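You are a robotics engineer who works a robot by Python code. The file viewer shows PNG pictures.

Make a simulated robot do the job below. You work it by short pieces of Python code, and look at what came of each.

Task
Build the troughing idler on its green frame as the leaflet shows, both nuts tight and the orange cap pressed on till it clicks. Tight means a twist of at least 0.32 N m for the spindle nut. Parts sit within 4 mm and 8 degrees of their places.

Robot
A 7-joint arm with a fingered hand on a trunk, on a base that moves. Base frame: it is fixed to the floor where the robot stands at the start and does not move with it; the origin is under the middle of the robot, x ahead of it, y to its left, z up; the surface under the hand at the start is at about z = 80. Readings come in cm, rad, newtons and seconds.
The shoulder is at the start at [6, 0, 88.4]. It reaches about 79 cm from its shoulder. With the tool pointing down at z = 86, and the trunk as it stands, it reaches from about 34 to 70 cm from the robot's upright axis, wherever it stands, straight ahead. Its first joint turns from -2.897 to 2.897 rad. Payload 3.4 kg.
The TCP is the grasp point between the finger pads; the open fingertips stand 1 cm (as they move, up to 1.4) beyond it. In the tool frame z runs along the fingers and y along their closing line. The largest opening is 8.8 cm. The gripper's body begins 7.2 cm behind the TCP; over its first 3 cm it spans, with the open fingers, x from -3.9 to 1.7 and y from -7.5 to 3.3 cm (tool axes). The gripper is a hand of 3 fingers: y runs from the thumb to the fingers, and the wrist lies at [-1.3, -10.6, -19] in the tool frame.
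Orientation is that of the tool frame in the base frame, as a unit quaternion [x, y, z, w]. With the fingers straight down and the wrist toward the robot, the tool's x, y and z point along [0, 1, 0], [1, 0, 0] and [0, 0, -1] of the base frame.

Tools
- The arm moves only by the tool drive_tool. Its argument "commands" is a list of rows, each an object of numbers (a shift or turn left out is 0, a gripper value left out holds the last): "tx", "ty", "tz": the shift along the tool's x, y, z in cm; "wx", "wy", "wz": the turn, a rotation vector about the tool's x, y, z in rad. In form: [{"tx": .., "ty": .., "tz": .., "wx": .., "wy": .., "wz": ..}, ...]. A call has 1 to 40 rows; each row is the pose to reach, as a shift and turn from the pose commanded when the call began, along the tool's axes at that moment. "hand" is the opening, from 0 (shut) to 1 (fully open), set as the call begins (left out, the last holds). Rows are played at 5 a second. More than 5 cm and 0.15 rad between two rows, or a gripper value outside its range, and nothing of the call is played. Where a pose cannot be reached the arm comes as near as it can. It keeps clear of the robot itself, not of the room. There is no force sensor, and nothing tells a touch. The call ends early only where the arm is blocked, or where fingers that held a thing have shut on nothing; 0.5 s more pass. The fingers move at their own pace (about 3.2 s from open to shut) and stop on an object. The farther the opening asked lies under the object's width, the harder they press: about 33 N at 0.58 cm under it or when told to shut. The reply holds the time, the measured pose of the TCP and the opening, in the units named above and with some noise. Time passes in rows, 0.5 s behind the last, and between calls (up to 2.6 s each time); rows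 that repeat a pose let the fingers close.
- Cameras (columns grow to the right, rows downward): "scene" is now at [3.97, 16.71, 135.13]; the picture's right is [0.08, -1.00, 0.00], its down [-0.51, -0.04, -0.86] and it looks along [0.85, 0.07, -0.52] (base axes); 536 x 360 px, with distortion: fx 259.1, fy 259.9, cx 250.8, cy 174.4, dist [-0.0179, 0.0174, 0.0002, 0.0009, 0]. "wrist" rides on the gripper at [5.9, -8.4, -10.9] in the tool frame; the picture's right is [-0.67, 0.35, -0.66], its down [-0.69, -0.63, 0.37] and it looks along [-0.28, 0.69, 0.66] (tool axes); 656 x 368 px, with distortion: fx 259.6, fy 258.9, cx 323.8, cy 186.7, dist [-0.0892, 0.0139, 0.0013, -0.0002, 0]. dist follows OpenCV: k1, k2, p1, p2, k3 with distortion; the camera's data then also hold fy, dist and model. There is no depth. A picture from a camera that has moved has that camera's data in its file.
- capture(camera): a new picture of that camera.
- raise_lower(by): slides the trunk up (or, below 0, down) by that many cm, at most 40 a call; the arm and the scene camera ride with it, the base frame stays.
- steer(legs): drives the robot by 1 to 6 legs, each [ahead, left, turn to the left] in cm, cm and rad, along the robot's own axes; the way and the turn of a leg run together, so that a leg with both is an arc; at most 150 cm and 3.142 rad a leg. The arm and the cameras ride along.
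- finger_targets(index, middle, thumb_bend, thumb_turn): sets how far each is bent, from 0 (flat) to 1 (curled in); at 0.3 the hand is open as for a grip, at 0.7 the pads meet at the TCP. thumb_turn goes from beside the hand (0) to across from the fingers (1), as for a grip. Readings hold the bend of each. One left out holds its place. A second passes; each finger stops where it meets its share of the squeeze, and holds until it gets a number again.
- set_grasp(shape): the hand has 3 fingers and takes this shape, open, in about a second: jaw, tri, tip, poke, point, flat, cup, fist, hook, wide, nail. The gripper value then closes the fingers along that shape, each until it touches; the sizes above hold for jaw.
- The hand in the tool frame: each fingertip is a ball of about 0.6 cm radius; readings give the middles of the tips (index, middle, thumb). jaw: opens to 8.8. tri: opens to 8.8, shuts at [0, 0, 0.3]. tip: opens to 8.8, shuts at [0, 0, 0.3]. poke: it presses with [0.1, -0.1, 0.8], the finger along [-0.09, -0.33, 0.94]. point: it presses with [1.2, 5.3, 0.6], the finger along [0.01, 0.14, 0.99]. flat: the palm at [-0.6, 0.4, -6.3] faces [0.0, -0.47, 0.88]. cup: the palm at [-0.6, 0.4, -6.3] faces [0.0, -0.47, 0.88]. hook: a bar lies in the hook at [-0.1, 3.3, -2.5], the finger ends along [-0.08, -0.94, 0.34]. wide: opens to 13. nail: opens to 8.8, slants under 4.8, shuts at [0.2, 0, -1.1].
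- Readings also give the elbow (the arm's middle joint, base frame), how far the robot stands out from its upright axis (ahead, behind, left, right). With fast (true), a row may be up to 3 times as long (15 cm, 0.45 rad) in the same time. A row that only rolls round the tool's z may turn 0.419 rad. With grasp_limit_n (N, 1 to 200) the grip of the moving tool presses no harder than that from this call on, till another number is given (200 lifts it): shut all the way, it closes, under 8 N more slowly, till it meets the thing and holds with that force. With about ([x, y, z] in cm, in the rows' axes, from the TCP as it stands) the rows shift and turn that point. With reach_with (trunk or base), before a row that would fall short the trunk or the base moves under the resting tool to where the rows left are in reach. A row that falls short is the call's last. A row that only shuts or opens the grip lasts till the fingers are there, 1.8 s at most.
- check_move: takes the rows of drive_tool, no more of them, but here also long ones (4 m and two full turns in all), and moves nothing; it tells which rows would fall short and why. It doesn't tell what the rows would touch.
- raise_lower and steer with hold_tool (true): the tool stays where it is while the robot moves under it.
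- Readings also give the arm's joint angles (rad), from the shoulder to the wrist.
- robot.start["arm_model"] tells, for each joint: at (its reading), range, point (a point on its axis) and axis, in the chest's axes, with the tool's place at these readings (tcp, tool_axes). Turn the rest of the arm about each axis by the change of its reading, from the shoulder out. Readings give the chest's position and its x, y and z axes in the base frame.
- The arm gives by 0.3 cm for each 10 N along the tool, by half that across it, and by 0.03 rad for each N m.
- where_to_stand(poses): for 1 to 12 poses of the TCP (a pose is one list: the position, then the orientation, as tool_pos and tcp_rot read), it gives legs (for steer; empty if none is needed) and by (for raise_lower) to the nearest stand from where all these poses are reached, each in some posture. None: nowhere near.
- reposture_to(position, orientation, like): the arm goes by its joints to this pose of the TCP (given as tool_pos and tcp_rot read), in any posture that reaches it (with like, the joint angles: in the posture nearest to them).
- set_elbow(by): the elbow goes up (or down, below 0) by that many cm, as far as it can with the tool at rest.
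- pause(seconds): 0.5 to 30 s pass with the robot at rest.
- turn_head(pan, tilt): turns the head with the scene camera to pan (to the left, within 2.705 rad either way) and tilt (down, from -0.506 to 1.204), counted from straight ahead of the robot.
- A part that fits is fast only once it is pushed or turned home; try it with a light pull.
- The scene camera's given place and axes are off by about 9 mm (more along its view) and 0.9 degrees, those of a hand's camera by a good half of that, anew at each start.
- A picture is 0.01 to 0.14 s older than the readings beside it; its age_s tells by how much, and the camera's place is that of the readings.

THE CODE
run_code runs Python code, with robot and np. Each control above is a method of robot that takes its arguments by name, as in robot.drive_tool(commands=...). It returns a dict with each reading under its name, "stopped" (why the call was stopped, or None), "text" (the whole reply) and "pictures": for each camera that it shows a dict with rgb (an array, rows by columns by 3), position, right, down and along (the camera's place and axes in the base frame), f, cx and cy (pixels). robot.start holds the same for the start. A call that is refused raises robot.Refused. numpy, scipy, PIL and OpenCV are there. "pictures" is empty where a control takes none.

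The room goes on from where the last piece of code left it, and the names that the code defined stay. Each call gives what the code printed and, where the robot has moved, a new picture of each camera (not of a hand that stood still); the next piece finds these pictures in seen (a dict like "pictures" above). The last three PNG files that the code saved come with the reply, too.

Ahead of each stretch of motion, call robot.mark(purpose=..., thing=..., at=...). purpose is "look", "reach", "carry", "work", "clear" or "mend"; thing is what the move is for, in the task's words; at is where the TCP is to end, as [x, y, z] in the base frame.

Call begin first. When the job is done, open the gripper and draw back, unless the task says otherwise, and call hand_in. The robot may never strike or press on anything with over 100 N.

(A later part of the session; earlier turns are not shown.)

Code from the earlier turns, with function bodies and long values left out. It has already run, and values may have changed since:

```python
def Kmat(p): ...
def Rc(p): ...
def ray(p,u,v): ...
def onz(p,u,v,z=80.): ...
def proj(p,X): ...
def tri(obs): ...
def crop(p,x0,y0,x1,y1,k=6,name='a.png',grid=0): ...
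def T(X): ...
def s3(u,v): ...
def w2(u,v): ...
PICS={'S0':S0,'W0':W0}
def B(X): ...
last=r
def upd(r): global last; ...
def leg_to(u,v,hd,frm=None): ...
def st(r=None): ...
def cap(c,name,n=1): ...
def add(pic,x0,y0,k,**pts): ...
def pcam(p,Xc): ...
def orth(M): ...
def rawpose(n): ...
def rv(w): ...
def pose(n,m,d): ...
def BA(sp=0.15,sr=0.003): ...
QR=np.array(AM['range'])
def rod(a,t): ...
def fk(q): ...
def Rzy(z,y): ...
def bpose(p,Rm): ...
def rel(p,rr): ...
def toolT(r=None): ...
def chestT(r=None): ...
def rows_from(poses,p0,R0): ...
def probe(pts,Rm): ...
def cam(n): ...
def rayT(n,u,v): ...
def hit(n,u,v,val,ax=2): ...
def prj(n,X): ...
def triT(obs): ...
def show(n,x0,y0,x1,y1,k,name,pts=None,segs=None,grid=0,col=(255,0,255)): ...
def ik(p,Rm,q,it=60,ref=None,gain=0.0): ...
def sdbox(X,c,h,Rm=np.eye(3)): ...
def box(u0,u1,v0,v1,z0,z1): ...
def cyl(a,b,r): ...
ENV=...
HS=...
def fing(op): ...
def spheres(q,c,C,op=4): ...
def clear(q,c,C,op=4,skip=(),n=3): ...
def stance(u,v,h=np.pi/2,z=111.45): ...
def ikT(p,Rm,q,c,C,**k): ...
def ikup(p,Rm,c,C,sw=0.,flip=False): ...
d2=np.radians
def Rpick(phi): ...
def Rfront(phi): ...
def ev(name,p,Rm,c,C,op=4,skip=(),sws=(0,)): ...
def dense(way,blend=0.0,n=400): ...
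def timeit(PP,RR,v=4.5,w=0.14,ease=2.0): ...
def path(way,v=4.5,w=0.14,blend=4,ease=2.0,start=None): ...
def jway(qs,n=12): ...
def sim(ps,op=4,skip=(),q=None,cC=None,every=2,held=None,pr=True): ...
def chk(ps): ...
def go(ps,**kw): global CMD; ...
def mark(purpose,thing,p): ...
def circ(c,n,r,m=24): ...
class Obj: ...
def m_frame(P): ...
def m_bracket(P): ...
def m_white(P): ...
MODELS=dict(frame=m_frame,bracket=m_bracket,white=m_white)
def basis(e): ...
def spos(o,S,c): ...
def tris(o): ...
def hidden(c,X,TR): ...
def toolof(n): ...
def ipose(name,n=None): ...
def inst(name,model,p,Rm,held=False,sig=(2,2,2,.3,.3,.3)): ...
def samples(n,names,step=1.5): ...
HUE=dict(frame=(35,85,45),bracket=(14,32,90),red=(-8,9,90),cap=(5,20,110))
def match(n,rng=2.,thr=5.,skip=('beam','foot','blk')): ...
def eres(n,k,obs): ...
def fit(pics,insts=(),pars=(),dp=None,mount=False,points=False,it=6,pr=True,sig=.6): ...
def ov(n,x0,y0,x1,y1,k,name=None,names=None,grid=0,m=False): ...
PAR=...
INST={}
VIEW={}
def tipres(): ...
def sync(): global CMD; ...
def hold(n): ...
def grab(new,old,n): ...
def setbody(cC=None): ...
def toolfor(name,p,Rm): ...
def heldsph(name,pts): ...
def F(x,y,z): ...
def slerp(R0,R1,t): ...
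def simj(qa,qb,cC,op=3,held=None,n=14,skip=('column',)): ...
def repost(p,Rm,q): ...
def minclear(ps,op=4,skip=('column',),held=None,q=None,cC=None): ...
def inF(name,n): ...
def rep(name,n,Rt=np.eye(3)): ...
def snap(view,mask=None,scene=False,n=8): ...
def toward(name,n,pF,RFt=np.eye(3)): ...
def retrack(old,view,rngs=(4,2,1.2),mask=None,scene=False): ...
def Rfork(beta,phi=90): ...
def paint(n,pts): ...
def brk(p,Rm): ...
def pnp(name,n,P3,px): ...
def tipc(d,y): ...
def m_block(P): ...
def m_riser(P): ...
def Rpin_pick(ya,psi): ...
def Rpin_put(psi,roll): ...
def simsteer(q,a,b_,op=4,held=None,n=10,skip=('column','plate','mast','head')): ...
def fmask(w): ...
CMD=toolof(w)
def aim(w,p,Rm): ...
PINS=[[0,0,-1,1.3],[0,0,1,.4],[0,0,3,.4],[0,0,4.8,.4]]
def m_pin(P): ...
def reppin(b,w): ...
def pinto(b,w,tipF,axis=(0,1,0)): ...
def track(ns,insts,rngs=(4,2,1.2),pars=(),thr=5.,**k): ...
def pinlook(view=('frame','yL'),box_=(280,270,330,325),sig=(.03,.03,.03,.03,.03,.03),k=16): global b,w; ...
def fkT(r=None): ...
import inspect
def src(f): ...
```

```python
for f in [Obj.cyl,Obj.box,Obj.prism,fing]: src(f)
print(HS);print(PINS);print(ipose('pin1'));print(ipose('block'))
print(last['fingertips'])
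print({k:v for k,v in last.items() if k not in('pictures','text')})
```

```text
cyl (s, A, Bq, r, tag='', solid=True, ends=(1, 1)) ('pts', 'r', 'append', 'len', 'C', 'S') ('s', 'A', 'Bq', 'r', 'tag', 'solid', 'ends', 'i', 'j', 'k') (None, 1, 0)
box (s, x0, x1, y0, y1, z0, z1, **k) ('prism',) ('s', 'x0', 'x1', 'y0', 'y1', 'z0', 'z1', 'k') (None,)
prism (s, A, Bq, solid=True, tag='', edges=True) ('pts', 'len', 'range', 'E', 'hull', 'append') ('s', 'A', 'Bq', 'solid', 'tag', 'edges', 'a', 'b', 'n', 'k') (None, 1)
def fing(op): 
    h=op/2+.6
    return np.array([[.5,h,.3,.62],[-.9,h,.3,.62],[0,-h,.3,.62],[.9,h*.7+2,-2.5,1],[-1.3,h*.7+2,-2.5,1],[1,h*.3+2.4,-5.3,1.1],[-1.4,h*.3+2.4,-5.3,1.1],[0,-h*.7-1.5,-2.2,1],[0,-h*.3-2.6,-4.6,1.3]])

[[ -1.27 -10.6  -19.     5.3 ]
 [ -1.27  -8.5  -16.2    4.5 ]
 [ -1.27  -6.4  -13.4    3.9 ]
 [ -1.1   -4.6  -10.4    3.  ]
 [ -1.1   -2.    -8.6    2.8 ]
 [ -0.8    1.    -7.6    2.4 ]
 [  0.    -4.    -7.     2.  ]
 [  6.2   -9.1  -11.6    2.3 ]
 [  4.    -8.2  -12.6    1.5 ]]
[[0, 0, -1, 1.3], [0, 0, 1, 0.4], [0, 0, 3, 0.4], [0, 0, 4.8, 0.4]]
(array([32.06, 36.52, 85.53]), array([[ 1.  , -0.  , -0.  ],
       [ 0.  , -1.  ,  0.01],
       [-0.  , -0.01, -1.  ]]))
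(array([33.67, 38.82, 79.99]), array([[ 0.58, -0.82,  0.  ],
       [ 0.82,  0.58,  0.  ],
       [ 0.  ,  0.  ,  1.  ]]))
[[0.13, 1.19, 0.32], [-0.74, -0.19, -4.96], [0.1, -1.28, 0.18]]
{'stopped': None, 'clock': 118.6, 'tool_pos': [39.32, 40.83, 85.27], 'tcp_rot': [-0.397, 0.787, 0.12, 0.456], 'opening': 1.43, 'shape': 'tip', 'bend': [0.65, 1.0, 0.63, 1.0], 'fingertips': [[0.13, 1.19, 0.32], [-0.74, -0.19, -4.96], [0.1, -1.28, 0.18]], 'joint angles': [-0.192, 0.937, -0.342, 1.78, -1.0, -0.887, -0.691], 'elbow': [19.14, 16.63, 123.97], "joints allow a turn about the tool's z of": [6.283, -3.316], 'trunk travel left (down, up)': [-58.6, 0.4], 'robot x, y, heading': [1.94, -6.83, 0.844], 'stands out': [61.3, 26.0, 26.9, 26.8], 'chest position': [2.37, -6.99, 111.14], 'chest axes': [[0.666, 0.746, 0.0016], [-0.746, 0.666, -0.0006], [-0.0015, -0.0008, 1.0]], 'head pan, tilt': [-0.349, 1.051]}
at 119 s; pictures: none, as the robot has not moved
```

```python
fing_jaw=fing
def fing_tip(op):
    h=op/2+.6
    return np.array([[.15,h,.3,.62],[-.74,-.2,-4.96,.62],[0.1,-h,.3,.62],[.6,h*.7+2,-2.5,.95],[-1.4,2.2,-2.15,1.0],[1,h*.3+2.4,-5.3,1.1],[-1.4,2.6,-5.3,1.1],[0,-h*.7-1.5,-2.2,1],[0,-h*.3-2.6,-4.6,1.3],[-1.15,.2,-2.7,.85],[.3,h+.7,-1,.8]])
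fing=fing_tip
HR=F(PAR['sock_x'],-PAR['sock_o'],PAR['hole_z']);print(HR)
for ST_ in [(18.3,30.6),(26,33)]:
    cC=stance(*ST_);setbody(cC)
    for psi in (70,78,85,92):
        for roll in (-30,-15,0,15,30):
            Rm=Rpin_put(psi,roll);out=[]
            for dv in (-4.9-.6,-2,-.6):
                p=HR+[0,dv,0]-.3*Rm[:,2];best=None
                for sw in (0,.35,.7,1.):
                    q,L=ikup(p,Rm,*cC,sw,True);cl=clear(q,*cC,2,('column','pin1'),2);m=np.minimum(q-QR[:,0],QR[:,1]-q).min()
                    if best is None or cl[0][0]>best[0][0][0]: best=(cl,sw,round(L,1),round(m,2))
                out.append((best[0][0],)+best[1:])
            print(ST_,psi,roll,out)
setbody()
```

```text
0.4), np.float64(0.5)), ((0.7, 'sockR', 'fing'), 0.7, np.float64(51.2), np.float64(0.5)), ((-0.2, 'sockR', 'fing'), 0.35, np.float64(51.6), np.float64(0.46))]
(18.3, 30.6) 70 30 [((-0.9, 'riser', 'fing'), 0.7, np.float64(44.9), np.float64(0.82)), ((1.0, 'leaf', 'fore'), 0.35, np.float64(45.8), np.float64(0.53)), ((0.1, 'sockR', 'fing'), 0.35, np.float64(46.3), np.float64(0.53))]
(18.3, 30.6) 78 -30 [((-3.7, 'leaf', 'elb'), 1.0, np.float64(65.4), np.float64(-0.38)), ((-2.6, 'leaf', 'elb'), 1.0, np.float64(66.1), np.float64(-0.37)), ((-2.2, 'leaf', 'elb'), 1.0, np.float64(66.5), np.float64(-0.36))]
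(18.3, 30.6) 78 -15 [((-4.1, 'leaf', 'elb'), 1.0, np.float64(61.1), np.float64(-0.17)), ((-3.0, 'leaf', 'elb'), 1.0, np.float64(61.9), np.float64(-0.16)), ((-2.5, 'leaf', 'elb'), 1.0, np.float64(62.3), np.float64(-0.16))]
(18.3, 30.6) 78 0 [((-3.4, 'leaf', 'elb'), 1.0, np.float64(56.1), np.float64(0.07)), ((-3.1, 'leaf', 'elb'), 1.0, np.float64(57.0), np.float64(0.05)), ((-2.6, 'leaf', 'elb'), 1.0, np.float64(57.4), np.float64(0.06))]
(18.3, 30.6) 78 15 [((-0.5, 'leaf', 'fore'), 0.35, np.float64(50.8), np.float64(0.33)), ((0.4, 'sockR', 'fing'), 0.35, np.float64(51.8), np.float64(0.36)), ((-0.7, 'yR', 'hand4'), 0, np.float64(52.2), np.float64(0.02))]
(18.3, 30.6) 78 30 [((-0.5, 'riser', 'fing'), 0.35, np.float64(45.3), np.float64(0.4)), ((0.7, 'sockR', 'fing'), 0, np.float64(46.4), np.float64(-0.02)), ((-0.6, 'yR', 'hand4'), 0, np.float64(46.9), np.float64(-0.01))]
(18.3, 30.6) 85 -30 [((-3.0, 'leaf', 'elb'), 1.0, np.float64(65.9), np.float64(-0.38)), ((-1.9, 'leaf', 'elb'), 1.0, np.float64(66.8), np.float64(-0.38)), ((-1.5, 'leaf', 'elb'), 1.0, np.float64(67.2), np.float64(-0.37))]
(18.3, 30.6) 85 -15 [((-3.4, 'leaf', 'elb'), 1.0, np.float64(61.6), np.float64(-0.18)), ((-2.3, 'leaf', 'elb'), 1.0, np.float64(62.6), np.float64(-0.17)), ((-1.9, 'leaf', 'elb'), 1.0, np.float64(63.0), np.float64(-0.17))]
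(18.3, 30.6) 85 0 [((-3.2, 'leaf', 'elb'), 1.0, np.float64(56.7), np.float64(0.05)), ((-2.4, 'leaf', 'elb'), 1.0, np.float64(57.7), np.float64(0.05)), ((-1.9, 'leaf', 'elb'), 1.0, np.float64(58.2), np.float64(0.05))]
(18.3, 30.6) 85 15 [((-0.2, 'riser', 'fing'), 0.35, np.float64(51.3), np.float64(0.25)), ((-0.4, 'yR', 'hand4'), 0, np.float64(52.5), np.float64(-0.07)), ((-1.6, 'yR', 'hand4'), 0, np.float64(53.0), np.float64(-0.07))]
(18.3, 30.6) 85 30 [((-0.2, 'riser', 'fing'), 0, np.float64(45.9), np.float64(-0.14)), ((-0.4, 'yR', 'hand3'), 0, np.float64(47.1), np.float64(-0.14)), ((-1.6, 'yR', 'hand3'), 0, np.float64(47.7), np.float64(-0.14))]
(18.3, 30.6) 92 -30 [((-2.2, 'leaf', 'elb'), 1.0, np.float64(66.5), np.float64(-0.38)), ((-1.2, 'leaf', 'elb'), 1.0, np.float64(67.5), np.float64(-0.38)), ((-0.8, 'leaf', 'elb'), 1.0, np.float64(67.9), np.float64(-0.38))]
(18.3, 30.6) 92 -15 [((-2.6, 'leaf', 'elb'), 1.0, np.float64(62.2), np.float64(-0.18)), ((-1.5, 'leaf', 'elb'), 1.0, np.float64(63.3), np.float64(-0.18)), ((-1.1, 'leaf', 'elb'), 1.0, np.float64(63.8), np.float64(-0.18))]
(18.3, 30.6) 92 0 [((-2.7, 'leaf', 'elb'), 1.0, np.float64(57.4), np.float64(0.04)), ((-1.6, 'leaf', 'elb'), 1.0, np.float64(58.5), np.float64(0.04)), ((-1.5, 'yR', 'hand4'), 1.0, np.float64(59.0), np.float64(0.04))]
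(18.3, 30.6) 92 15 [((0.1, 'riser', 'fing'), 0, np.float64(52.1), np.float64(-0.18)), ((-1.4, 'yR', 'hand4'), 0, np.float64(53.4), np.float64(-0.16)), ((-2.0, 'yR', 'hand4'), 0, np.float64(53.9), np.float64(-0.15))]
(18.3, 30.6) 92 30 [((0.1, 'riser', 'fing'), 0, np.float64(46.7), np.float64(-0.26)), ((-1.6, 'yR', 'hand3'), 0, np.float64(48.2), np.float64(-0.25)), ((-2.1, 'yR', 'hand3'), 0, np.float64(48.8), np.float64(-0.24))]
(26, 33) 70 -30 [((-3.1, 'leaf', 'upper'), 1.0, np.float64(57.0), np.float64(-0.35)), ((-2.2, 'leaf', 'upper'), 1.0, np.float64(57.6), np.float64(-0.34)), ((-1.9, 'leaf', 'upper'), 1.0, np.float64(57.9), np.float64(-0.33))]
(26, 33) 70 -15 [((-2.9, 'sup', 'hand0'), 0.7, np.float64(52.7), np.float64(0.04)), ((-0.0, 'leaf', 'upper'), 1.0, np.float64(53.3), np.float64(-0.09)), ((-0.3, 'yR', 'fing'), 1.0, np.float64(53.6), np.float64(-0.09))]
(26, 33) 70 0 [((-1.1, 'sup', 'hand0'), 0.7, np.float64(47.8), np.float64(0.34)), ((0.8, 'sockR', 'fing'), 0.35, np.float64(48.4), np.float64(0.45)), ((-0.1, 'sockR', 'fing'), 0.35, np.float64(48.8), np.float64(0.46))]
(26, 33) 70 15 [((-0.9, 'riser', 'fing'), 0.7, np.float64(42.4), np.float64(0.62)), ((0.7, 'sockR', 'fing'), 0.35, np.float64(43.2), np.float64(0.5)), ((-0.2, 'sockR', 'fing'), 0, np.float64(43.6), np.float64(0.16))]
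(26, 33) 70 30 [((-0.9, 'riser', 'fing'), 0.7, np.float64(36.9), np.float64(0.57)), ((1.0, 'sockR', 'fing'), 0.35, np.float64(37.8), np.float64(0.61)), ((0.1, 'sockR', 'fing'), 0, np.float64(38.3), np.float64(0.22))]
(26, 33) 78 -30 [((-2.5, 'leaf', 'upper'), 1.0, np.float64(57.6), np.float64(-0.35)), ((-1.7, 'leaf', 'upper'), 1.0, np.float64(58.3), np.float64(-0.34)), ((-1.4, 'leaf', 'upper'), 1.0, np.float64(58.7), np.float64(-0.34))]
(26, 33) 78 -15 [((-0.3, 'sup', 'hand0'), 1.0, np.float64(53.2), np.float64(-0.07)), ((-0.3, 'sup', 'cam'), 1.0, np.float64(54.0), np.float64(-0.08)), ((-0.7, 'yR', 'fing'), 1.0, np.float64(54.3), np.float64(-0.09))]
(26, 33) 78 0 [((-0.2, 'riser', 'fing'), 0.35, np.float64(48.2), np.float64(0.33)), ((0.4, 'sockR', 'fing'), 0.35, np.float64(49.0), np.float64(0.37)), ((-0.4, 'yR', 'hand5'), 0, np.float64(49.4), np.float64(0.08))]
(26, 33) 78 15 [((-0.5, 'riser', 'fing'), 0.35, np.float64(42.8), np.float64(0.38)), ((0.4, 'sockR', 'fing'), 0, np.float64(43.7), np.float64(0.04)), ((-0.7, 'yR', 'hand4'), 0, np.float64(44.2), np.float64(0.05))]
(26, 33) 78 30 [((-0.5, 'riser', 'fing'), 0.35, np.float64(37.2), np.float64(0.51)), ((0.7, 'sockR', 'fing'), 0, np.float64(38.4), np.float64(0.04)), ((-0.6, 'yR', 'hand4'), 0, np.float64(38.9), np.float64(0.04))]
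(26, 33) 85 -30 [((-2.0, 'leaf', 'upper'), 1.0, np.float64(58.1), np.float64(-0.35)), ((-1.2, 'leaf', 'upper'), 1.0, np.float64(59.0), np.float64(-0.35)), ((-0.8, 'leaf', 'upper'), 1.0, np.float64(59.4), np.float64(-0.34))]
(26, 33) 85 -15 [((-0.6, 'sup', 'cam'), 1.0, np.float64(53.7), np.float64(-0.06)), ((0.2, 'yR', 'hand5'), 1.0, np.float64(54.6), np.float64(-0.08)), ((-1.1, 'yR', 'hand5'), 0.7, np.float64(55.1), np.float64(0.0))]
(26, 33) 85 0 [((0.1, 'riser', 'fing'), 0.35, np.float64(48.7), np.float64(0.26)), ((0.1, 'sockR', 'fing'), 0, np.float64(49.7), np.float64(-0.01)), ((-1.3, 'yR', 'hand5'), 0, np.float64(50.2), np.float64(0.0))]
(26, 33) 85 15 [((-0.2, 'riser', 'fing'), 0, np.float64(43.3), np.float64(-0.08)), ((-0.4, 'yR', 'hand4'), 0, np.float64(44.5), np.float64(-0.05)), ((-1.6, 'yR', 'hand4'), 0, np.float64(45.0), np.float64(-0.04))]
(26, 33) 85 30 [((-0.2, 'riser', 'fing'), 0, np.float64(37.9), np.float64(-0.11)), ((-0.4, 'yR', 'hand3'), 0, np.float64(39.2), np.float64(-0.1)), ((-1.6, 'yR', 'hand3'), 0, np.float64(39.8), np.float64(-0.1))]
(26, 33) 92 -30 [((-1.4, 'leaf', 'upper'), 1.0, np.float64(58.6), np.float64(-0.36)), ((-0.6, 'leaf', 'upper'), 1.0, np.float64(59.6), np.float64(-0.36)), ((-1.0, 'yR', 'hand5'), 1.0, np.float64(60.1), np.float64(-0.35))]
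(26, 33) 92 -15 [((-0.8, 'sup', 'cam'), 1.0, np.float64(54.3), np.float64(-0.06)), ((-0.7, 'yR', 'hand5'), 1.0, np.float64(55.4), np.float64(-0.1)), ((-1.6, 'yR', 'hand5'), 0.7, np.float64(55.8), np.float64(-0.03))]
(26, 33) 92 0 [((0.4, 'riser', 'fing'), 0, np.float64(49.4), np.float64(-0.12)), ((-0.9, 'yR', 'hand5'), 0, np.float64(50.5), np.float64(-0.08)), ((-2.3, 'yR', 'hand5'), 0, np.float64(51.1), np.float64(-0.07))]
(26, 33) 92 15 [((0.1, 'riser', 'fing'), 0, np.float64(44.1), np.float64(-0.16)), ((-1.4, 'yR', 'hand4'), 0, np.float64(45.4), np.float64(-0.14)), ((-2.0, 'yR', 'hand4'), 0, np.float64(46.0), np.float64(-0.13))]
(26, 33) 92 30 [((0.1, 'riser', 'fing'), 0, np.float64(38.8), np.float64(-0.25)), ((-1.6, 'yR', 'hand3'), 0, np.float64(40.2), np.float64(-0.23)), ((-2.1, 'yR', 'hand3'), 0, np.float64(40.9), np.float64(-0.23))]
at 119 s; pictures: none, as the robot has not moved
```

```python
def pinpose(psi,roll,tilt,depth,g=.6):
    Rt=rv([-d2(tilt),0,0]);Rm=Rt@Rpin_put(psi,roll);ax=Rt@[0,1,0]
    tip=HR+[0,depth,0];return tip-ax*(PAR['p_L']+g)-.3*Rm[:,2],Rm
SEQ=[(25,-.5),(15,0),(12,.3),(7,.7),(3,1.2),(0,1.7),(0,3),(0,4.81)]
for ST_ in [(22,31),(27,33)]:
    cC=stance(*ST_);setbody(cC)
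    for psi in (60,66,72):
        for roll in (5,15,25,35):
            best=None
            for sw in (.35,.55,.75,1.):
                out=[];mm=9
                for tl,dp_ in SEQ:
                    p,Rm=pinpose(psi,roll,tl,dp_);q,L=ikup(p,Rm,*cC,sw,True);X,r_,nm=spheres(q,*cC,2);mm=min(mm,np.minimum(q-QR[:,0],QR[:,1]-q).min())
                    isf=np.array([a in('tip','fing') for a in nm]);ds={k:f(X)-r_ for k,f in ENV.items() if k not in('column','pin1')}
                    out.append((round(min(d[isf].min() for d in ds.values()),2),min((round(float(d[~isf].min()),1),k,np.array(nm)[~isf][d[~isf].argmin()].item()) for k,d in ds.items())))
                sc=min(o[1] for o in out)
                if best is None or sc>best[0]: best=(sc,sw,round(float(mm),2),[float(o[0]) for o in out])
            print(ST_,psi,roll,best)
setbody()
```

```text
(22, 31) 60 5 ((-0.6, 'sup', 'hand0'), 0.75, 0.29, [0.87, 0.45, 0.51, 0.09, 0.14, 0.51, 1.22, -0.01])
(22, 31) 60 15 ((-1.0, 'leaf', 'hand0'), 1.0, 0.32, [0.61, 0.2, -0.07, -0.27, 0.09, 0.35, 0.67, 0.04])
(22, 31) 60 25 ((-1.4, 'leaf', 'hand0'), 0.55, 0.39, [0.22, -0.44, -0.59, -0.36, 0.05, -0.37, 0.15, 0.08])
(22, 31) 60 35 ((-1.4, 'leaf', 'hand0'), 1.0, 0.63, [-0.13, -0.95, -0.74, -0.44, -0.72, -1.2, -0.08, 0.07])
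(22, 31) 66 5 ((0.5, 'sup', 'hand0'), 1.0, 0.19, [0.87, 0.59, 0.7, 0.38, 0.42, 0.75, 1.26, -0.18])
(22, 31) 66 15 ((0.2, 'leaf', 'hand0'), 0.75, 0.49, [0.74, 0.4, 0.2, 0.01, 0.33, 0.71, 1.24, -0.11])
(22, 31) 66 25 ((-0.2, 'leaf', 'hand0'), 0.55, 0.31, [0.34, -0.21, -0.3, -0.11, 0.29, -0.03, 0.72, 0.08])
(22, 31) 66 35 ((-0.2, 'leaf', 'hand0'), 0.55, 0.33, [-0.0, -0.69, -0.48, -0.2, -0.45, -0.82, 0.4, 0.08])
(22, 31) 72 5 ((0.5, 'yR', 'hand5'), 0.55, 0.28, [0.87, 0.72, 0.83, 0.67, 0.71, 1.0, 0.98, -0.27])
(22, 31) 72 15 ((0.2, 'yR', 'hand4'), 0.55, 0.25, [0.74, 0.53, 0.47, 0.31, 0.58, 0.99, 1.02, -0.19])
(22, 31) 72 25 ((0.1, 'yR', 'hand4'), 0.35, 0.03, [0.46, 0.03, -0.01, 0.15, 0.54, 0.41, 1.16, 0.09])
(22, 31) 72 35 ((0.4, 'yR', 'hand3'), 0.55, 0.23, [0.13, -0.41, -0.21, 0.07, -0.16, -0.26, 0.95, -0.14])
(27, 33) 60 5 ((-0.6, 'sup', 'hand0'), 0.75, 0.36, [0.87, 0.45, 0.52, 0.09, 0.14, 0.51, 1.22, -0.01])
(27, 33) 60 15 ((-1.1, 'leaf', 'hand0'), 0.55, 0.41, [0.62, 0.21, -0.06, -0.27, 0.08, 0.36, 0.68, 0.04])
(27, 33) 60 25 ((-1.4, 'leaf', 'hand0'), 0.55, 0.43, [0.22, -0.43, -0.58, -0.36, 0.05, -0.37, 0.15, 0.08])
(27, 33) 60 35 ((-1.5, 'leaf', 'hand0'), 0.55, 0.47, [-0.13, -0.96, -0.74, -0.45, -0.71, -1.19, -0.09, 0.08])
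(27, 33) 66 5 ((0.5, 'sup', 'hand0'), 0.75, 0.4, [0.87, 0.59, 0.7, 0.39, 0.42, 0.74, 1.27, -0.17])
(27, 33) 66 15 ((0.2, 'leaf', 'hand0'), 0.55, 0.34, [0.74, 0.4, 0.2, 0.01, 0.32, 0.72, 1.24, -0.11])
(27, 33) 66 25 ((-0.2, 'leaf', 'hand0'), 0.55, 0.35, [0.34, -0.21, -0.3, -0.11, 0.29, -0.03, 0.72, 0.08])
(27, 33) 66 35 ((-0.2, 'leaf', 'hand0'), 0.55, 0.38, [-0.0, -0.69, -0.48, -0.2, -0.44, -0.82, 0.4, 0.08])
(27, 33) 72 5 ((0.5, 'yR', 'hand5'), 0.55, 0.28, [0.87, 0.73, 0.83, 0.68, 0.71, 1.0, 0.99, -0.27])
(27, 33) 72 15 ((0.2, 'yR', 'hand4'), 0.35, 0.08, [0.74, 0.53, 0.47, 0.3, 0.58, 0.99, 1.02, -0.19])
(27, 33) 72 25 ((0.1, 'yR', 'hand4'), 0.35, 0.05, [0.46, 0.03, -0.01, 0.15, 0.54, 0.41, 1.16, 0.09])
(27, 33) 72 35 ((0.4, 'yR', 'hand3'), 0.35, 0.02, [0.13, -0.42, -0.21, 0.07, -0.15, -0.26, 0.95, -0.13])
at 119 s; pictures: none, as the robot has not moved
```

```python
c,C=chestT();qn=np.array(last['joint angles'])
P1,RP1=ipose('pin1')
cC=stance(27,33)
pe,Re=pinpose(70,5,25,-.8,.8);pe=pe+[0,0,3]
for sw in (.55,.75): print(ikup(pe,Re,*cC,sw,True))
for ya in range(-150,61,20):
    Rm=Rpin_pick(ya,70);p=P1+[0,0,.8]-.3*Rm[:,2]
    for fl in (True,False):
      for sw in (-.3,.3):
        q,L=ikup(p,Rm,c,C,sw,fl);m=np.minimum(q-QR[:,0],QR[:,1]-q).min()
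        if m>0.05 and L<56: print(ya,fl,sw,round(L,1),q,'m%.2f'%m,'d%.1f'%np.linalg.norm(q-qn),clear(q,c,C,4,('column','pin1'),2))
```

```text
(array([ 0.72,  0.92, -0.72,  1.49, -2.58, -1.55, -0.02]), np.float64(46.68250898118636))
(array([ 0.6 ,  1.02, -0.92,  1.49, -2.43, -1.63, -0.12]), np.float64(46.68250898118636))
-110 True 0.3 55.3 [ 0.11  1.51 -0.28  0.8   2.6  -1.84  0.68] m0.16 d4.1 [(0.2, 'forkL', 'hand0'), (1.4, 'block', 'fing')]
-110 False 0.3 55.3 [ 0.11  1.51 -0.28  0.8  -0.54  1.84 -2.46] m0.16 d3.5 [(0.1, 'forkL', 'hand0'), (1.4, 'block', 'fing')]
-90 True -0.3 49.2 [ 0.37  1.28  0.29  1.33  1.91 -1.75  0.95] m0.26 d3.6 [(1.6, 'block', 'fing'), (4.9, 'table', 'fing')]
-90 True 0.3 49.2 [-0.05  1.28 -0.29  1.33  2.41 -1.47  0.76] m0.46 d3.8 [(1.6, 'block', 'fing'), (4.9, 'table', 'fing')]
-90 False -0.3 49.2 [ 0.37  1.28  0.29  1.33 -1.23  1.75 -2.19] m0.26 d3.2 [(1.6, 'block', 'fing'), (4.9, 'table', 'fing')]
-90 False 0.3 49.2 [-0.05  1.28 -0.29  1.33 -0.74  1.47 -2.38] m0.54 d3.0 [(1.6, 'block', 'fing'), (4.9, 'table', 'fing')]
-70 True -0.3 42.6 [ 0.39  1.13  0.29  1.72  1.64 -1.58  1.06] m0.43 d3.4 [(1.6, 'block', 'fing'), (4.8, 'table', 'fing')]
-70 True 0.3 42.6 [-0.15  1.13 -0.29  1.72  2.1  -1.18  0.94] m0.77 d3.5 [(1.6, 'block', 'fing'), (4.9, 'table', 'fing')]
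-70 False -0.3 42.6 [ 0.39  1.13  0.29  1.72 -1.5   1.58 -2.08] m0.43 d3.0 [(1.6, 'block', 'fing'), (4.9, 'table', 'fing')]
-70 False 0.3 42.6 [-0.15  1.13 -0.29  1.72 -1.04  1.18 -2.2 ] m0.80 d2.6 [(1.6, 'block', 'fing'), (4.9, 'table', 'fing')]
-50 True -0.3 36.2 [ 0.47  1.05  0.29  2.03  1.25 -1.51  1.19] m0.50 d3.1 [(1.5, 'block', 'fing'), (4.8, 'table', 'fing')]
-50 True 0.3 36.2 [-0.16  1.05 -0.29  2.03  1.62 -1.04  1.25] m0.54 d3.3 [(1.5, 'block', 'fing'), (4.9, 'table', 'fing')]
-50 False -0.3 36.2 [ 0.47  1.05  0.29  2.03 -1.89  1.51 -1.95] m0.50 d3.0 [(1.5, 'block', 'fing'), (4.8, 'table', 'fing')]
-50 False 0.3 36.2 [-0.16  1.05 -0.29  2.03 -1.53  1.04 -1.89] m0.54 d2.3 [(1.5, 'block', 'fing'), (4.8, 'table', 'fing')]
-30 True -0.3 31.2 [ 0.64  1.02  0.27  2.25  0.74 -1.53  1.25] m0.32 d2.9 [(1.3, 'block', 'fing'), (4.8, 'table', 'fing')]
-30 True 0.3 31.2 [-0.04  1.02 -0.27  2.25  1.01 -1.14  1.57] m0.32 d3.1 [(1.3, 'block', 'fing'), (4.8, 'table', 'fing')]
-30 False -0.3 31.2 [ 0.64  1.02  0.27  2.25 -2.4   1.53 -1.89] m0.32 d3.2 [(1.3, 'block', 'fing'), (4.8, 'table', 'fing')]
-30 False 0.3 31.2 [-0.04  1.02 -0.27  2.25 -2.14  1.14 -1.57] m0.32 d2.5 [(1.3, 'block', 'fing'), (4.8, 'table', 'fing')]
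-10 True -0.3 28.8 [ 0.94  1.02  0.26  2.35  0.11 -1.52  1.15] m0.22 d2.6 [(1.5, 'block', 'fing'), (1.8, 'plate', 'hand0')]
-10 True 0.3 28.8 [ 0.25  1.02 -0.26  2.35  0.37 -1.39  1.64] m0.22 d2.9 [(1.5, 'block', 'fing'), (1.8, 'plate', 'hand0')]
-10 False 0.3 28.8 [ 0.25  1.02 -0.26  2.35 -2.77  1.39 -1.5 ] m0.09 d3.1 [(1.5, 'block', 'fing'), (1.8, 'plate', 'hand0')]
10 True -0.3 30.2 [ 1.27  1.01  0.27  2.29 -0.52 -1.29  1.07] m0.28 d2.5 [(1.7, 'block', 'fing'), (3.9, 'riser', 'fing')]
10 True 0.3 30.2 [ 0.58  1.01 -0.27  2.29 -0.27 -1.49  1.54] m0.28 d2.6 [(1.7, 'block', 'fing'), (3.9, 'riser', 'fing')]
10 False -0.3 30.2 [ 1.27  1.01  0.27  2.29  2.62  1.29 -2.07] m0.24 d4.7 [(1.7, 'block', 'fing'), (3.9, 'riser', 'fing')]
30 True -0.3 34.6 [ 1.44  1.03  0.29  2.1  -1.1  -1.06  1.27] m0.47 d2.7 [(1.7, 'block', 'fing'), (2.0, 'riser', 'hand5')]
30 True 0.3 34.6 [ 0.79  1.03 -0.29  2.1  -0.82 -1.45  1.55] m0.47 d2.5 [(1.7, 'block', 'fing'), (2.0, 'riser', 'hand5')]
30 False -0.3 34.6 [ 1.44  1.03  0.29  2.1   2.04  1.06 -1.88] m0.47 d4.2 [(1.7, 'block', 'fing'), (2.0, 'riser', 'hand5')]
30 False 0.3 34.6 [ 0.79  1.03 -0.29  2.1   2.32  1.45 -1.59] m0.47 d4.3 [(1.7, 'block', 'fing'), (2.0, 'riser', 'hand5')]
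50 True -0.3 40.8 [ 1.46  1.1   0.3   1.81 -1.65 -1.03  1.62] m0.75 d3.0 [(0.3, 'riser', 'hand5'), (1.0, 'leaf', 'hand5')]
50 True 0.3 40.8 [ 0.89  1.1  -0.3   1.81 -1.25 -1.46  1.68] m0.55 d2.7 [(0.3, 'riser', 'hand5'), (1.0, 'leaf', 'hand5')]
50 False -0.3 40.8 [ 1.46  1.1   0.3   1.81  1.49  1.03 -1.52] m0.75 d3.7 [(0.3, 'riser', 'hand5'), (1.0, 'leaf', 'hand5')]
50 False 0.3 40.8 [ 0.89  1.1  -0.3   1.81  1.89  1.46 -1.46] m0.55 d4.0 [(0.3, 'riser', 'hand5'), (1.0, 'leaf', 'hand5')]
at 119 s; pictures: none, as the robot has not moved
```

```python
HL=F(-PAR['sock_x'],-PAR['sock_o'],PAR['hole_z']);ENV['pinL']=cyl(HL,HL-[0,2,0],1.0)
Rg=Rpin_pick(20,70);gp=P1+[0,0,.8]-.3*Rg[:,2]
p_e=(CMD[0]+[-.1,-.5,0],CMD[1]);p_b=(p_e[0]-CMD[1][:,2]*7+[0,0,1],CMD[1])
psA=path([p_b],start=p_e);qa=minclear(psA,4,('column','pinL'))['q'];print(minclear(psA,4))
pre=gp-6*Rg[:,2];qb,L=ikup(pre,Rg,c,C,.3,True);print(qb,L)
psB=path(jway([qa,qb]),start=p_b);print(len(psB));sim(psB,4,('column',),q=qa)
```

```text
{'arm': (1.0, 'pinL', 'tip', 0), 'held': (99,), 'e': np.float64(0.0), 'dq': np.float64(0.16), 'q': array([-0.26,  0.66, -0.38,  2.1 , -0.99, -0.88, -0.77])}
[ 0.9   0.93 -0.31  2.27 -0.79 -1.5   1.5 ] 30.54541502569823
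25
0 [ 2.22 50.92 89.78] [-0.24  0.67 -0.38  2.11 -0.98 -0.9  -0.72] e0.0 dq0.04 [(5.1, 'pinL', 'tip'), (6.2, 'sockL', 'tip')] 
2 [ 5.73 50.04 88.76] [-0.14  0.69 -0.37  2.12 -0.97 -0.95 -0.54] e0.0 dq0.09 [(4.9, 'pinL', 'tip'), (6.4, 'sockL', 'tip')] 
4 [ 9.   48.93 87.89] [-0.04  0.71 -0.36  2.13 -0.95 -1.   -0.36] e0.0 dq0.09 [(6.5, 'pinL', 'tip'), (6.6, 'table', 'tip')] 
6 [12.03 47.65 87.21] [ 0.06  0.73 -0.35  2.15 -0.94 -1.04 -0.17] e0.0 dq0.09 [(5.5, 'table', 'tip'), (8.2, 'beam', 'tip')] 
8 [14.87 46.23 86.71] [ 0.16  0.75 -0.34  2.16 -0.92 -1.09  0.01] e0.0 dq0.09 [(4.8, 'table', 'tip'), (9.0, 'beam', 'tip')] 
10 [17.55 44.71 86.41] [ 0.26  0.78 -0.33  2.18 -0.91 -1.14  0.2 ] e0.0 dq0.09 [(4.4, 'table', 'tip'), (8.8, 'pin1', 'hand2')] 
12 [20.11 43.1  86.3 ] [ 0.37  0.8  -0.32  2.19 -0.89 -1.19  0.39] e0.0 dq0.09 [(4.2, 'table', 'tip'), (6.8, 'pin1', 'hand3')] 
14 [22.6  41.39 86.37] [ 0.47  0.82 -0.3   2.2  -0.88 -1.24  0.57] e0.0 dq0.09 [(4.3, 'table', 'tip'), (4.7, 'pin1', 'hand4')] 
16 [25.05 39.56 86.6 ] [ 0.58  0.84 -0.29  2.22 -0.87 -1.28  0.76] e0.0 dq0.09 [(3.2, 'pin1', 'hand5'), (4.7, 'block', 'fing')] 
18 [27.49 37.58 86.97] [ 0.68  0.86 -0.28  2.23 -0.85 -1.33  0.94] e0.0 dq0.09 [(0.1, 'pin1', 'fing'), (3.5, 'block', 'tip')] 
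19 [28.71 36.51 87.21] [ 0.74  0.87 -0.27  2.24 -0.85 -1.35  1.04] e0.0 dq0.09 [(-0.3, 'pin1', 'fing'), (3.1, 'block', 'tip')] 
20 [29.92 35.39 87.46] [ 0.79  0.88 -0.26  2.25 -0.84 -1.38  1.13] e0.0 dq0.09 [(-0.1, 'pin1', 'tip'), (3.3, 'block', 'tip')] 
21 [31.12 34.2  87.73] [ 0.85  0.89 -0.26  2.26 -0.84 -1.4   1.23] e0.0 dq0.09 [(0.0, 'pin1', 'tip'), (3.8, 'block', 'tip')] 
22 [32.32 32.94 88.02] [ 0.9   0.9  -0.25  2.26 -0.83 -1.42  1.32] e0.0 dq0.09 [(1.7, 'pin1', 'tip'), (3.6, 'riser', 'fing')] 
24 [34.09 30.96 88.48] [ 0.98  0.92 -0.24  2.27 -0.82 -1.46  1.46] e0.0 dq0.05 [(2.5, 'leaf', 'fing'), (2.8, 'riser', 'fing')]
at 119 s; pictures: none, as the robot has not moved
```

```python
Rg=Rpin_pick(14,70);gp=P1+[0,0,.8]-.3*Rg[:,2];pre=gp-4*Rg[:,2]+[0,0,.5]
way=[p_b,([16,42,91],slerp(p_b[1],Rg,.45)),([28,32,91],slerp(p_b[1],Rg,.88)),(pre,Rg)]
psB=path(way,start=p_e,blend=6);print(len(psB));qb=sim(psB,4,('column',));print(minclear(psB,4,('column','pinL')))
sim(path([(gp,Rg)],v=1,start=(pre,Rg)),4,('column',),q=qb)
chk(psB)
```

```text
25
0 [ 1.85 55.26 86.58] [-0.21  0.86 -0.35  1.87 -0.98 -0.89 -0.72] e0.0 dq0.09 [(1.1, 'pinL', 'tip'), (1.7, 'sockL', 'tip')] 
2 [ 3.31 49.9  90.17] [-0.29  0.62 -0.44  2.14 -1.09 -0.83 -0.86] e0.0 dq0.08 [(5.9, 'pinL', 'tip'), (7.4, 'sockL', 'tip')] 
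4 [ 6.16 48.12 90.36] [-0.34  0.56 -0.53  2.2  -1.2  -0.73 -1.02] e0.0 dq0.09 [(7.8, 'pinL', 'tip'), (8.0, 'table', 'fing')] 
6 [ 9.   46.35 90.54] [-0.39  0.51 -0.61  2.26 -1.26 -0.63 -1.23] e0.0 dq0.11 [(7.6, 'table', 'fing'), (10.6, 'pinL', 'tip')] 
8 [11.85 44.58 90.73] [-0.45  0.48 -0.69  2.33 -1.24 -0.53 -1.52] e0.0 dq0.15 [(7.2, 'table', 'fing'), (11.1, 'mast', 'sh')] 
10 [14.69 42.8  90.91] [-0.53  0.47 -0.8   2.41 -1.09 -0.47 -1.91] e0.0 dq0.21 [(7.2, 'table', 'fing'), (11.1, 'mast', 'sh')] 
12 [17.32 40.89 91.  ] [-0.66  0.55 -0.96  2.49 -0.84 -0.51 -2.34] e0.0 dq0.21 [(7.3, 'table', 'fing'), (11.0, 'block', 'fing')] 
14 [19.77 38.86 91.  ] [-0.79  0.76 -1.11  2.57 -0.64 -0.69 -2.62] e0.2 dq0.13 [(7.5, 'table', 'fing'), (7.9, 'block', 'fing')] 
15 [20.98 37.85 91.  ] [-0.89  1.07 -1.2   2.57 -0.62 -0.88 -2.51] e1.3 dq0.31 [(6.4, 'block', 'fing'), (6.5, 'pin1', 'fing')] 
16 [22.2  36.83 91.  ] [-0.94  1.44 -1.23  2.57 -0.52 -1.09 -2.41] e2.2 dq0.37 [(4.5, 'pin1', 'fing'), (5.1, 'block', 'fing')] 
17 [23.42 35.81 91.  ] [-0.97  1.73 -1.19  2.57 -0.33 -1.24 -2.38] e2.8 dq0.29 [(2.8, 'pin1', 'fing'), (4.3, 'block', 'fing')] 
18 [24.64 34.8  91.  ] [-0.95  1.9  -1.11  2.57 -0.12 -1.31 -2.46] e3.1 dq0.21 [(1.7, 'plate', 'elb'), (1.8, 'pin1', 'fing')] 
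19 [25.86 33.78 91.  ] [-0.91  1.96 -1.03  2.57  0.07 -1.36 -2.63] e3.1 dq0.19 [(0.8, 'plate', 'elb'), (1.4, 'pin1', 'fing')] 
20 [27.13 32.87 90.92] [-0.86  1.99 -0.97  2.57  0.22 -1.4  -2.79] e2.4 dq0.17 [(-0.3, 'plate', 'fore'), (1.7, 'pin1', 'tip')] 
21 [28.61 32.37 90.51] [-0.84  2.03 -0.92  2.57  0.33 -1.42 -2.92] e0.7 dq0.12 [(-1.3, 'plate', 'fore'), (2.5, 'pin1', 'tip')] 
22 [30.29 32.28 89.77] [-0.81  2.06 -0.92  2.54  0.37 -1.41 -3.  ] e1.6 dq0.08 [(-1.6, 'plate', 'fore'), (2.6, 'pin1', 'tip')] 
23 [32.12 32.49 88.79] [-0.8   2.06 -0.97  2.52  0.31 -1.35 -3.  ] e5.7 dq0.06 [(-0.6, 'plate', 'fore'), (2.4, 'pin1', 'tip')] 
24 [33.03 32.6  88.3 ] [-0.8   2.06 -0.99  2.5   0.28 -1.32 -3.  ] e7.7 dq0.03 [(-0.1, 'plate', 'fore'), (2.4, 'pin1', 'tip')] 
{'arm': (-1.6, 'plate', 'fore', 22), 'held': (99,), 'e': np.float64(7.73), 'dq': np.float64(0.37), 'q': array([-0.8 ,  2.06, -0.99,  2.5 ,  0.28, -1.32, -3.  ])}
0 [32.94 32.97 88.12] [-0.8   2.06 -0.99  2.49  0.28 -1.3  -3.  ] e7.7 dq0.01 [(-0.1, 'plate', 'upper2'), (2.1, 'pin1', 'tip')] 
1 [32.76 33.7  87.74] [-0.82  2.06 -1.    2.48  0.27 -1.28 -3.  ] e7.6 dq0.03 [(-0.1, 'plate', 'upper2'), (1.4, 'pin1', 'tip')] 
2 [32.58 34.43 87.37] [-0.83  2.06 -1.    2.46  0.26 -1.25 -3.  ] e7.6 dq0.03 [(-0.2, 'plate', 'upper2'), (0.8, 'pin1', 'tip')] 
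3 [32.4  35.16 86.99] [-0.84  2.06 -1.01  2.44  0.25 -1.22 -3.  ] e7.5 dq0.03 [(-0.3, 'plate', 'upper2'), (0.3, 'pin1', 'tip')] 
4 [32.21 35.88 86.62] [-0.85  2.06 -1.01  2.42  0.24 -1.19 -3.  ] e7.4 dq0.03 [(-0.3, 'plate', 'upper2'), (0.0, 'pin1', 'tip')] 
5 [32.12 36.25 86.43] [-0.85  2.06 -1.02  2.41  0.24 -1.18 -3.  ] e7.4 dq0.01 [(-0.3, 'plate', 'upper2'), (0.1, 'pin1', 'tip')] 
would fall short: row 15, 16, 17, 18, 19, 20, 21, 22, 23, 24, 25 (row 15: joint 4 at its end (1 is at the shoulder); short by 0.5 cm and 0.035 rad; another posture of the arm reaches the last pose; with reach_with the robot looks for a place from which the rows are in reach)
at 119 s; pictures: scene, wrist
```

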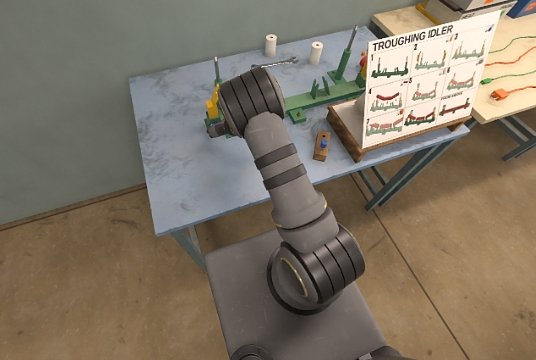

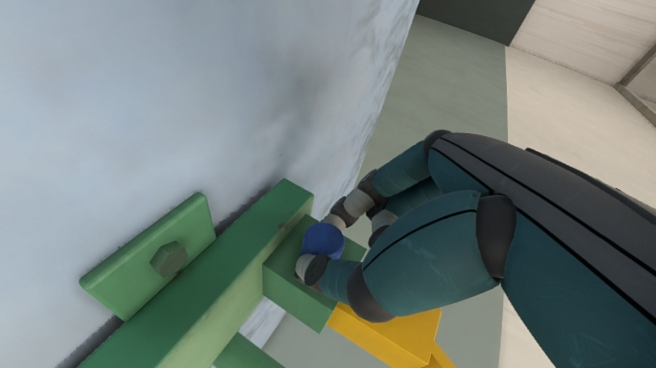

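```python
def bump(way,off,pk=.5):
    n=len(way);t=np.arange(1,n+1)/n;g=np.log(.5)/np.log(pk);return [(p+np.array(off)*np.sin(np.pi*ti**g),Rm) for (p,Rm),ti in zip(way,t)]
qb,L=ikup(pre,Rg,c,C,.3,True)
way=[p_b]+bump(jway([qa,qb]),[-.5,-2.5,3.5],.7)
psB=path(way,start=p_e,blend=5);print(len(psB));qb=sim(psB,4,('column',));print(minclear(psB,4,('column','pinL')))
sim(path([(gp,Rg)],v=1,start=(pre,Rg)),4,('column',),q=qb)
chk(psB)
```

```text
26
0 [ 1.85 55.23 86.6 ] [-0.21  0.86 -0.35  1.88 -0.98 -0.89 -0.72] e0.0 dq0.10 [(1.1, 'pinL', 'tip'), (1.7, 'sockL', 'tip')] 
2 [ 3.44 50.51 89.38] [-0.2   0.67 -0.37  2.12 -0.96 -0.92 -0.65] e0.0 dq0.08 [(4.9, 'pinL', 'tip'), (6.3, 'sockL', 'tip')] 
4 [ 6.41 49.43 88.61] [-0.11  0.68 -0.35  2.15 -0.93 -0.96 -0.47] e0.0 dq0.09 [(5.5, 'pinL', 'tip'), (6.8, 'sockL', 'tip')] 
6 [ 9.18 48.1  88.16] [-0.01  0.69 -0.34  2.18 -0.9  -1.01 -0.29] e0.0 dq0.09 [(6.6, 'table', 'tip'), (7.3, 'pinL', 'tip')] 
8 [11.77 46.57 88.03] [ 0.08  0.69 -0.33  2.22 -0.88 -1.05 -0.11] e0.0 dq0.09 [(6.2, 'table', 'tip'), (9.5, 'beam', 'tip')] 
10 [14.25 44.89 88.21] [ 0.17  0.68 -0.32  2.26 -0.85 -1.1   0.08] e0.0 dq0.09 [(6.2, 'table', 'tip'), (10.5, 'plate', 'hand0')] 
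12 [16.65 43.1  88.63] [ 0.27  0.67 -0.31  2.31 -0.84 -1.15  0.26] e0.0 dq0.09 [(6.5, 'table', 'tip'), (8.8, 'plate', 'hand0')] 
14 [19.05 41.24 89.21] [ 0.36  0.66 -0.31  2.35 -0.82 -1.2   0.45] e0.0 dq0.09 [(7.1, 'table', 'tip'), (7.4, 'plate', 'hand0')] 
16 [21.5  39.38 89.79] [ 0.46  0.67 -0.31  2.39 -0.8  -1.25  0.64] e0.0 dq0.09 [(6.4, 'plate', 'hand0'), (7.8, 'table', 'tip')] 
18 [24.05 37.59 90.17] [ 0.57  0.68 -0.3   2.41 -0.78 -1.3   0.83] e0.0 dq0.09 [(5.0, 'pin1', 'fing'), (5.7, 'plate', 'hand0')] 
20 [26.71 35.93 90.16] [ 0.67  0.73 -0.28  2.41 -0.74 -1.35  1.02] e0.0 dq0.09 [(2.9, 'pin1', 'fing'), (5.5, 'plate', 'hand0')] 
22 [29.49 34.42 89.62] [ 0.77  0.8  -0.25  2.39 -0.69 -1.41  1.2 ] e0.0 dq0.09 [(1.9, 'pin1', 'tip'), (5.4, 'block', 'fing')] 
24 [32.33 32.96 88.59] [ 0.88  0.89 -0.2   2.35 -0.62 -1.45  1.37] e0.0 dq0.09 [(2.3, 'pin1', 'tip'), (4.2, 'riser', 'fing')] 
25 [33.04 32.6  88.29] [ 0.91  0.91 -0.18  2.34 -0.6  -1.46  1.42] e0.0 dq0.04 [(3.0, 'pin1', 'tip'), (3.6, 'leaf', 'fing')] 
{'arm': (1.5, 'pin1', 'tip', 23), 'held': (99,), 'e': np.float64(0.01), 'dq': np.float64(0.19), 'q': array([ 0.91,  0.91, -0.18,  2.34, -0.6 , -1.46,  1.42])}
0 [32.94 32.97 88.12] [ 0.9   0.92 -0.17  2.34 -0.59 -1.46  1.41] e0.0 dq0.01 [(2.7, 'pin1', 'tip'), (3.6, 'riser', 'fing')] 
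2 [32.58 34.43 87.37] [ 0.88  0.94 -0.14  2.31 -0.54 -1.44  1.4 ] e0.0 dq0.02 [(1.6, 'pin1', 'tip'), (3.3, 'block', 'tip')] 
4 [32.21 35.88 86.62] [ 0.86  0.97 -0.11  2.27 -0.5  -1.42  1.39] e0.0 dq0.02 [(1.0, 'pin1', 'tip'), (2.1, 'block', 'fing')] 
5 [32.12 36.25 86.43] [ 0.86  0.98 -0.1   2.26 -0.48 -1.42  1.38] e0.0 dq0.01 [(1.0, 'pin1', 'tip'), (1.7, 'block', 'fing')] 
would fall short: row 26 (row 26: the arm would meet the robot's body; short by 0.1 cm and 0.436 rad; another posture of the arm reaches the last pose; with reach_with the robot looks for a place from which the rows are in reach)
at 119 s; pictures: scene, wrist
```

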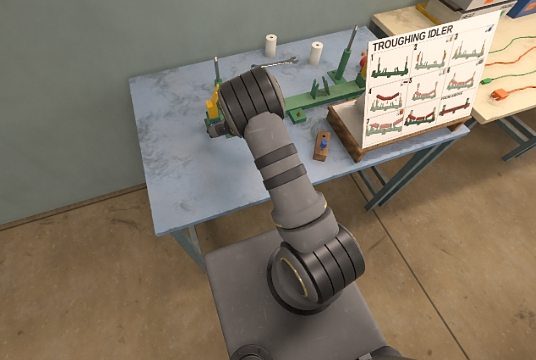

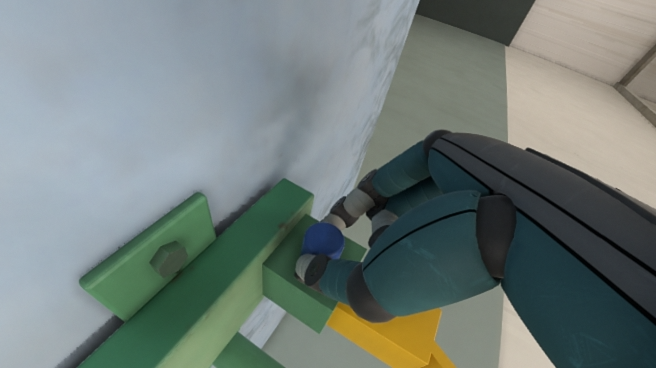

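```python
for ya in (22,26):
    Rg=Rpin_pick(ya,70);gp=P1+[0,0,.8]-.3*Rg[:,2];pre=gp-3*Rg[:,2]+[0,0,1]
    qb,L=ikup(pre,Rg,c,C,.3,True)
    way=[p_b]+bump(jway([qa,qb]),[-.5,-2,4],.72)
    psB=path(way,start=p_e,blend=5);m=minclear(psB,4,('column','pinL'));print(len(psB),m)
    ps2=path([(gp,Rg)],v=1,start=(pre,Rg));sim(ps2,4,('column','pin1'),q=m['q'])
    chk(psB+ps2)
```

```text
26 {'arm': (1.7, 'pin1', 'tip', 23), 'held': (99,), 'e': np.float64(0.0), 'dq': np.float64(0.18), 'q': array([ 0.89,  0.92, -0.24,  2.25, -0.77, -1.43,  1.49])}
0 [33.08 33.97 88.21] [ 0.89  0.93 -0.23  2.24 -0.76 -1.43  1.48] e0.0 dq0.01 [(2.7, 'riser', 'fing'), (3.0, 'leaf', 'fing')] 
2 [32.56 35.28 87.19] [ 0.87  0.97 -0.2   2.21 -0.71 -1.42  1.46] e0.0 dq0.02 [(2.8, 'riser', 'hand5'), (2.9, 'block', 'fing')] 
4 [32.16 36.26 86.43] [ 0.86  0.99 -0.17  2.19 -0.68 -1.41  1.45] e0.0 dq0.01 [(1.7, 'block', 'fing'), (2.9, 'riser', 'hand5')] 
every row is in reach
25 {'arm': (1.7, 'pin1', 'tip', 22), 'held': (99,), 'e': np.float64(0.01), 'dq': np.float64(0.19), 'q': array([ 0.9 ,  0.93, -0.27,  2.19, -0.86, -1.43,  1.52])}
0 [33.26 34.05 88.21] [ 0.89  0.94 -0.26  2.19 -0.85 -1.43  1.52] e0.0 dq0.01 [(2.3, 'riser', 'fing'), (2.6, 'leaf', 'fing')] 
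2 [32.64 35.32 87.19] [ 0.87  0.98 -0.23  2.17 -0.8  -1.42  1.5 ] e0.0 dq0.02 [(2.3, 'riser', 'hand5'), (2.8, 'leaf', 'hand5')] 
4 [32.18 36.27 86.43] [ 0.86  1.   -0.2   2.15 -0.77 -1.41  1.48] e0.0 dq0.01 [(1.7, 'block', 'fing'), (2.4, 'riser', 'hand5')] 
every row is in reach
at 119 s; pictures: scene, wrist
```

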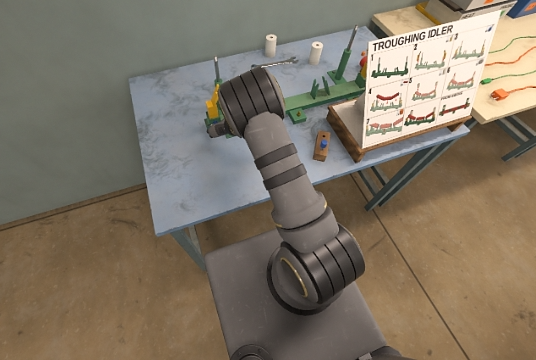

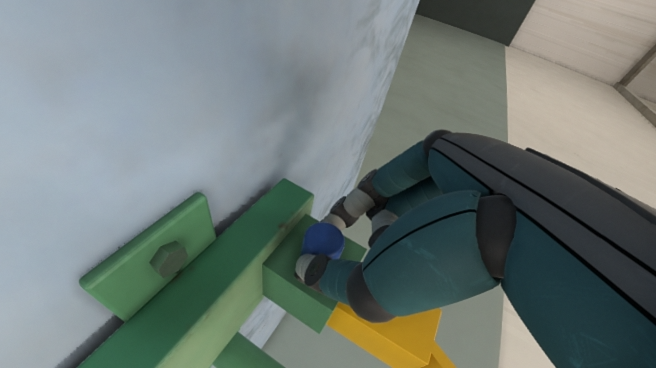

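```python
mark('clear','left blue pin',p_b[0])
go([p_e]*5,hand=.42)
w=snap(['frame','yL']);crop(PICS[w],240,170,420,350,5,'a.png')
```

```text
!! ["joints allow a turn about the tool's z of: [6.283, -3.316]"]
stop None | tcpT [ 1.92 56.85 85.21] open 3.64 | robotT [ 6.01 -3.76] 1.577 chest z 111.31 | q [-0.195, 0.935, -0.34, 1.785, -0.99, -0.887, -0.702] t 120.0
  err [-0.13 -0.07  0.03] deg [-0.08  0.15  0.33] elbow [  3.1   25.17 123.97] tips [[0.04, 2.4, 0.23], [-0.72, -0.26, -4.15], [0.0, -2.46, 0.3]]
at 120 s; pictures: scene, wrist, a.png
```

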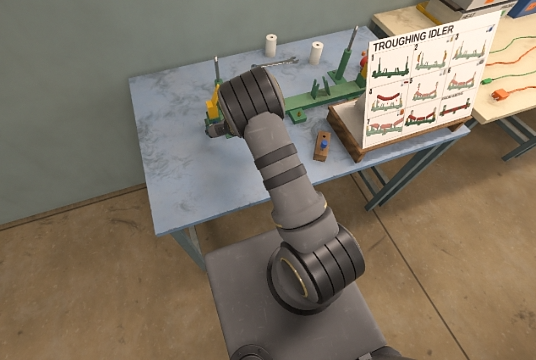

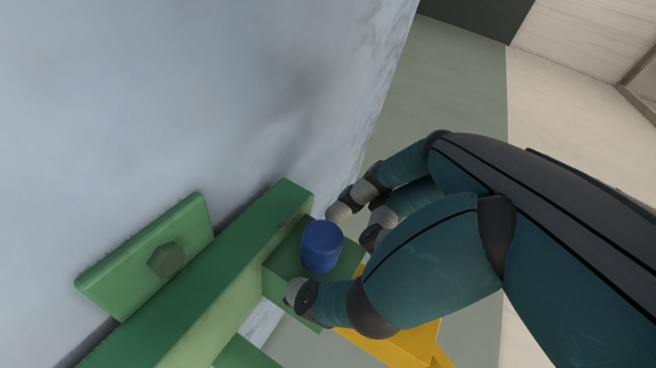

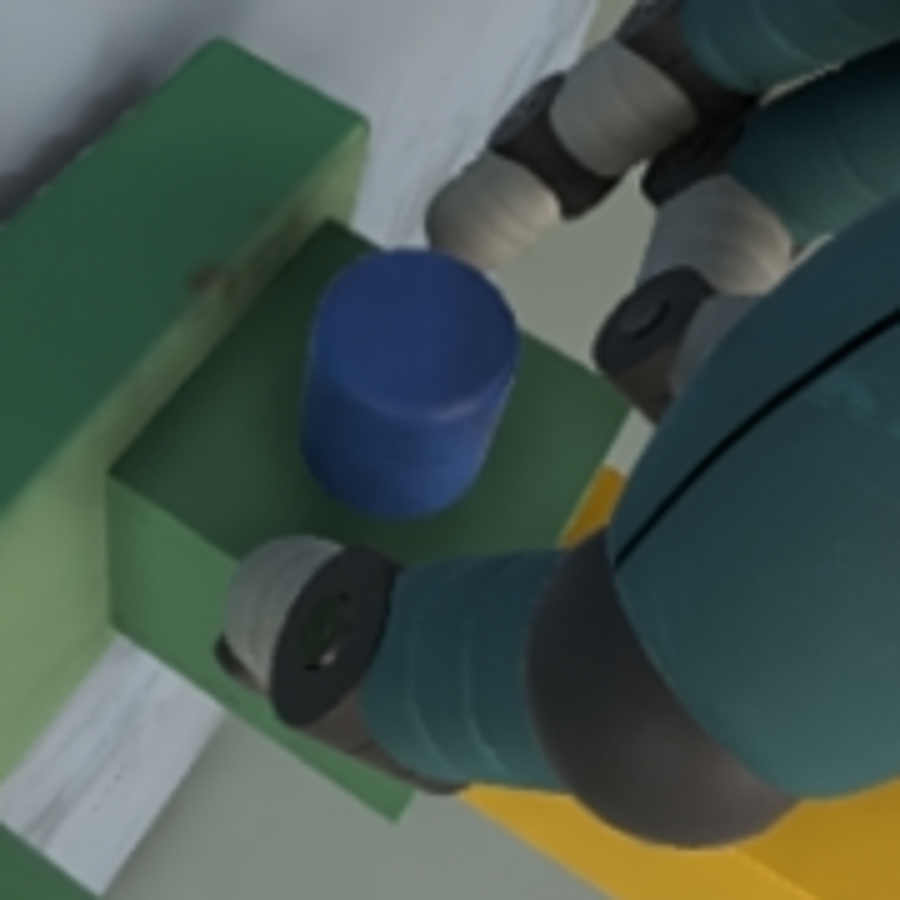

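```python
RPIN=Rzy([0,1,0],[0,0,1])
inst('pinL','pin',HL,RPIN,False,sig=(.05,1,.05,.02,.02,.02));VIEW[w]=['frame','yL','pinL']
track([w],['pinL'],(4,2,1.2),thr=2.5);print(inF('pinL',w)[0],-PAR['sock_o']);ov(w,240,170,420,350,5,'a.png',m=True)
```

```text
W44/frame n157 0.11; W44/yL n13 0.46; W44/pinL n69 0.39;
pinL [ 2.03 57.61 85.15] rot [ 1.85 -0.    0.16] sd [0.03 0.05 0.01 0.42 1.15 0.51]
[-29.95  -2.16   5.13] -2.0557491997117046
at 120 s; pictures: a.png
```

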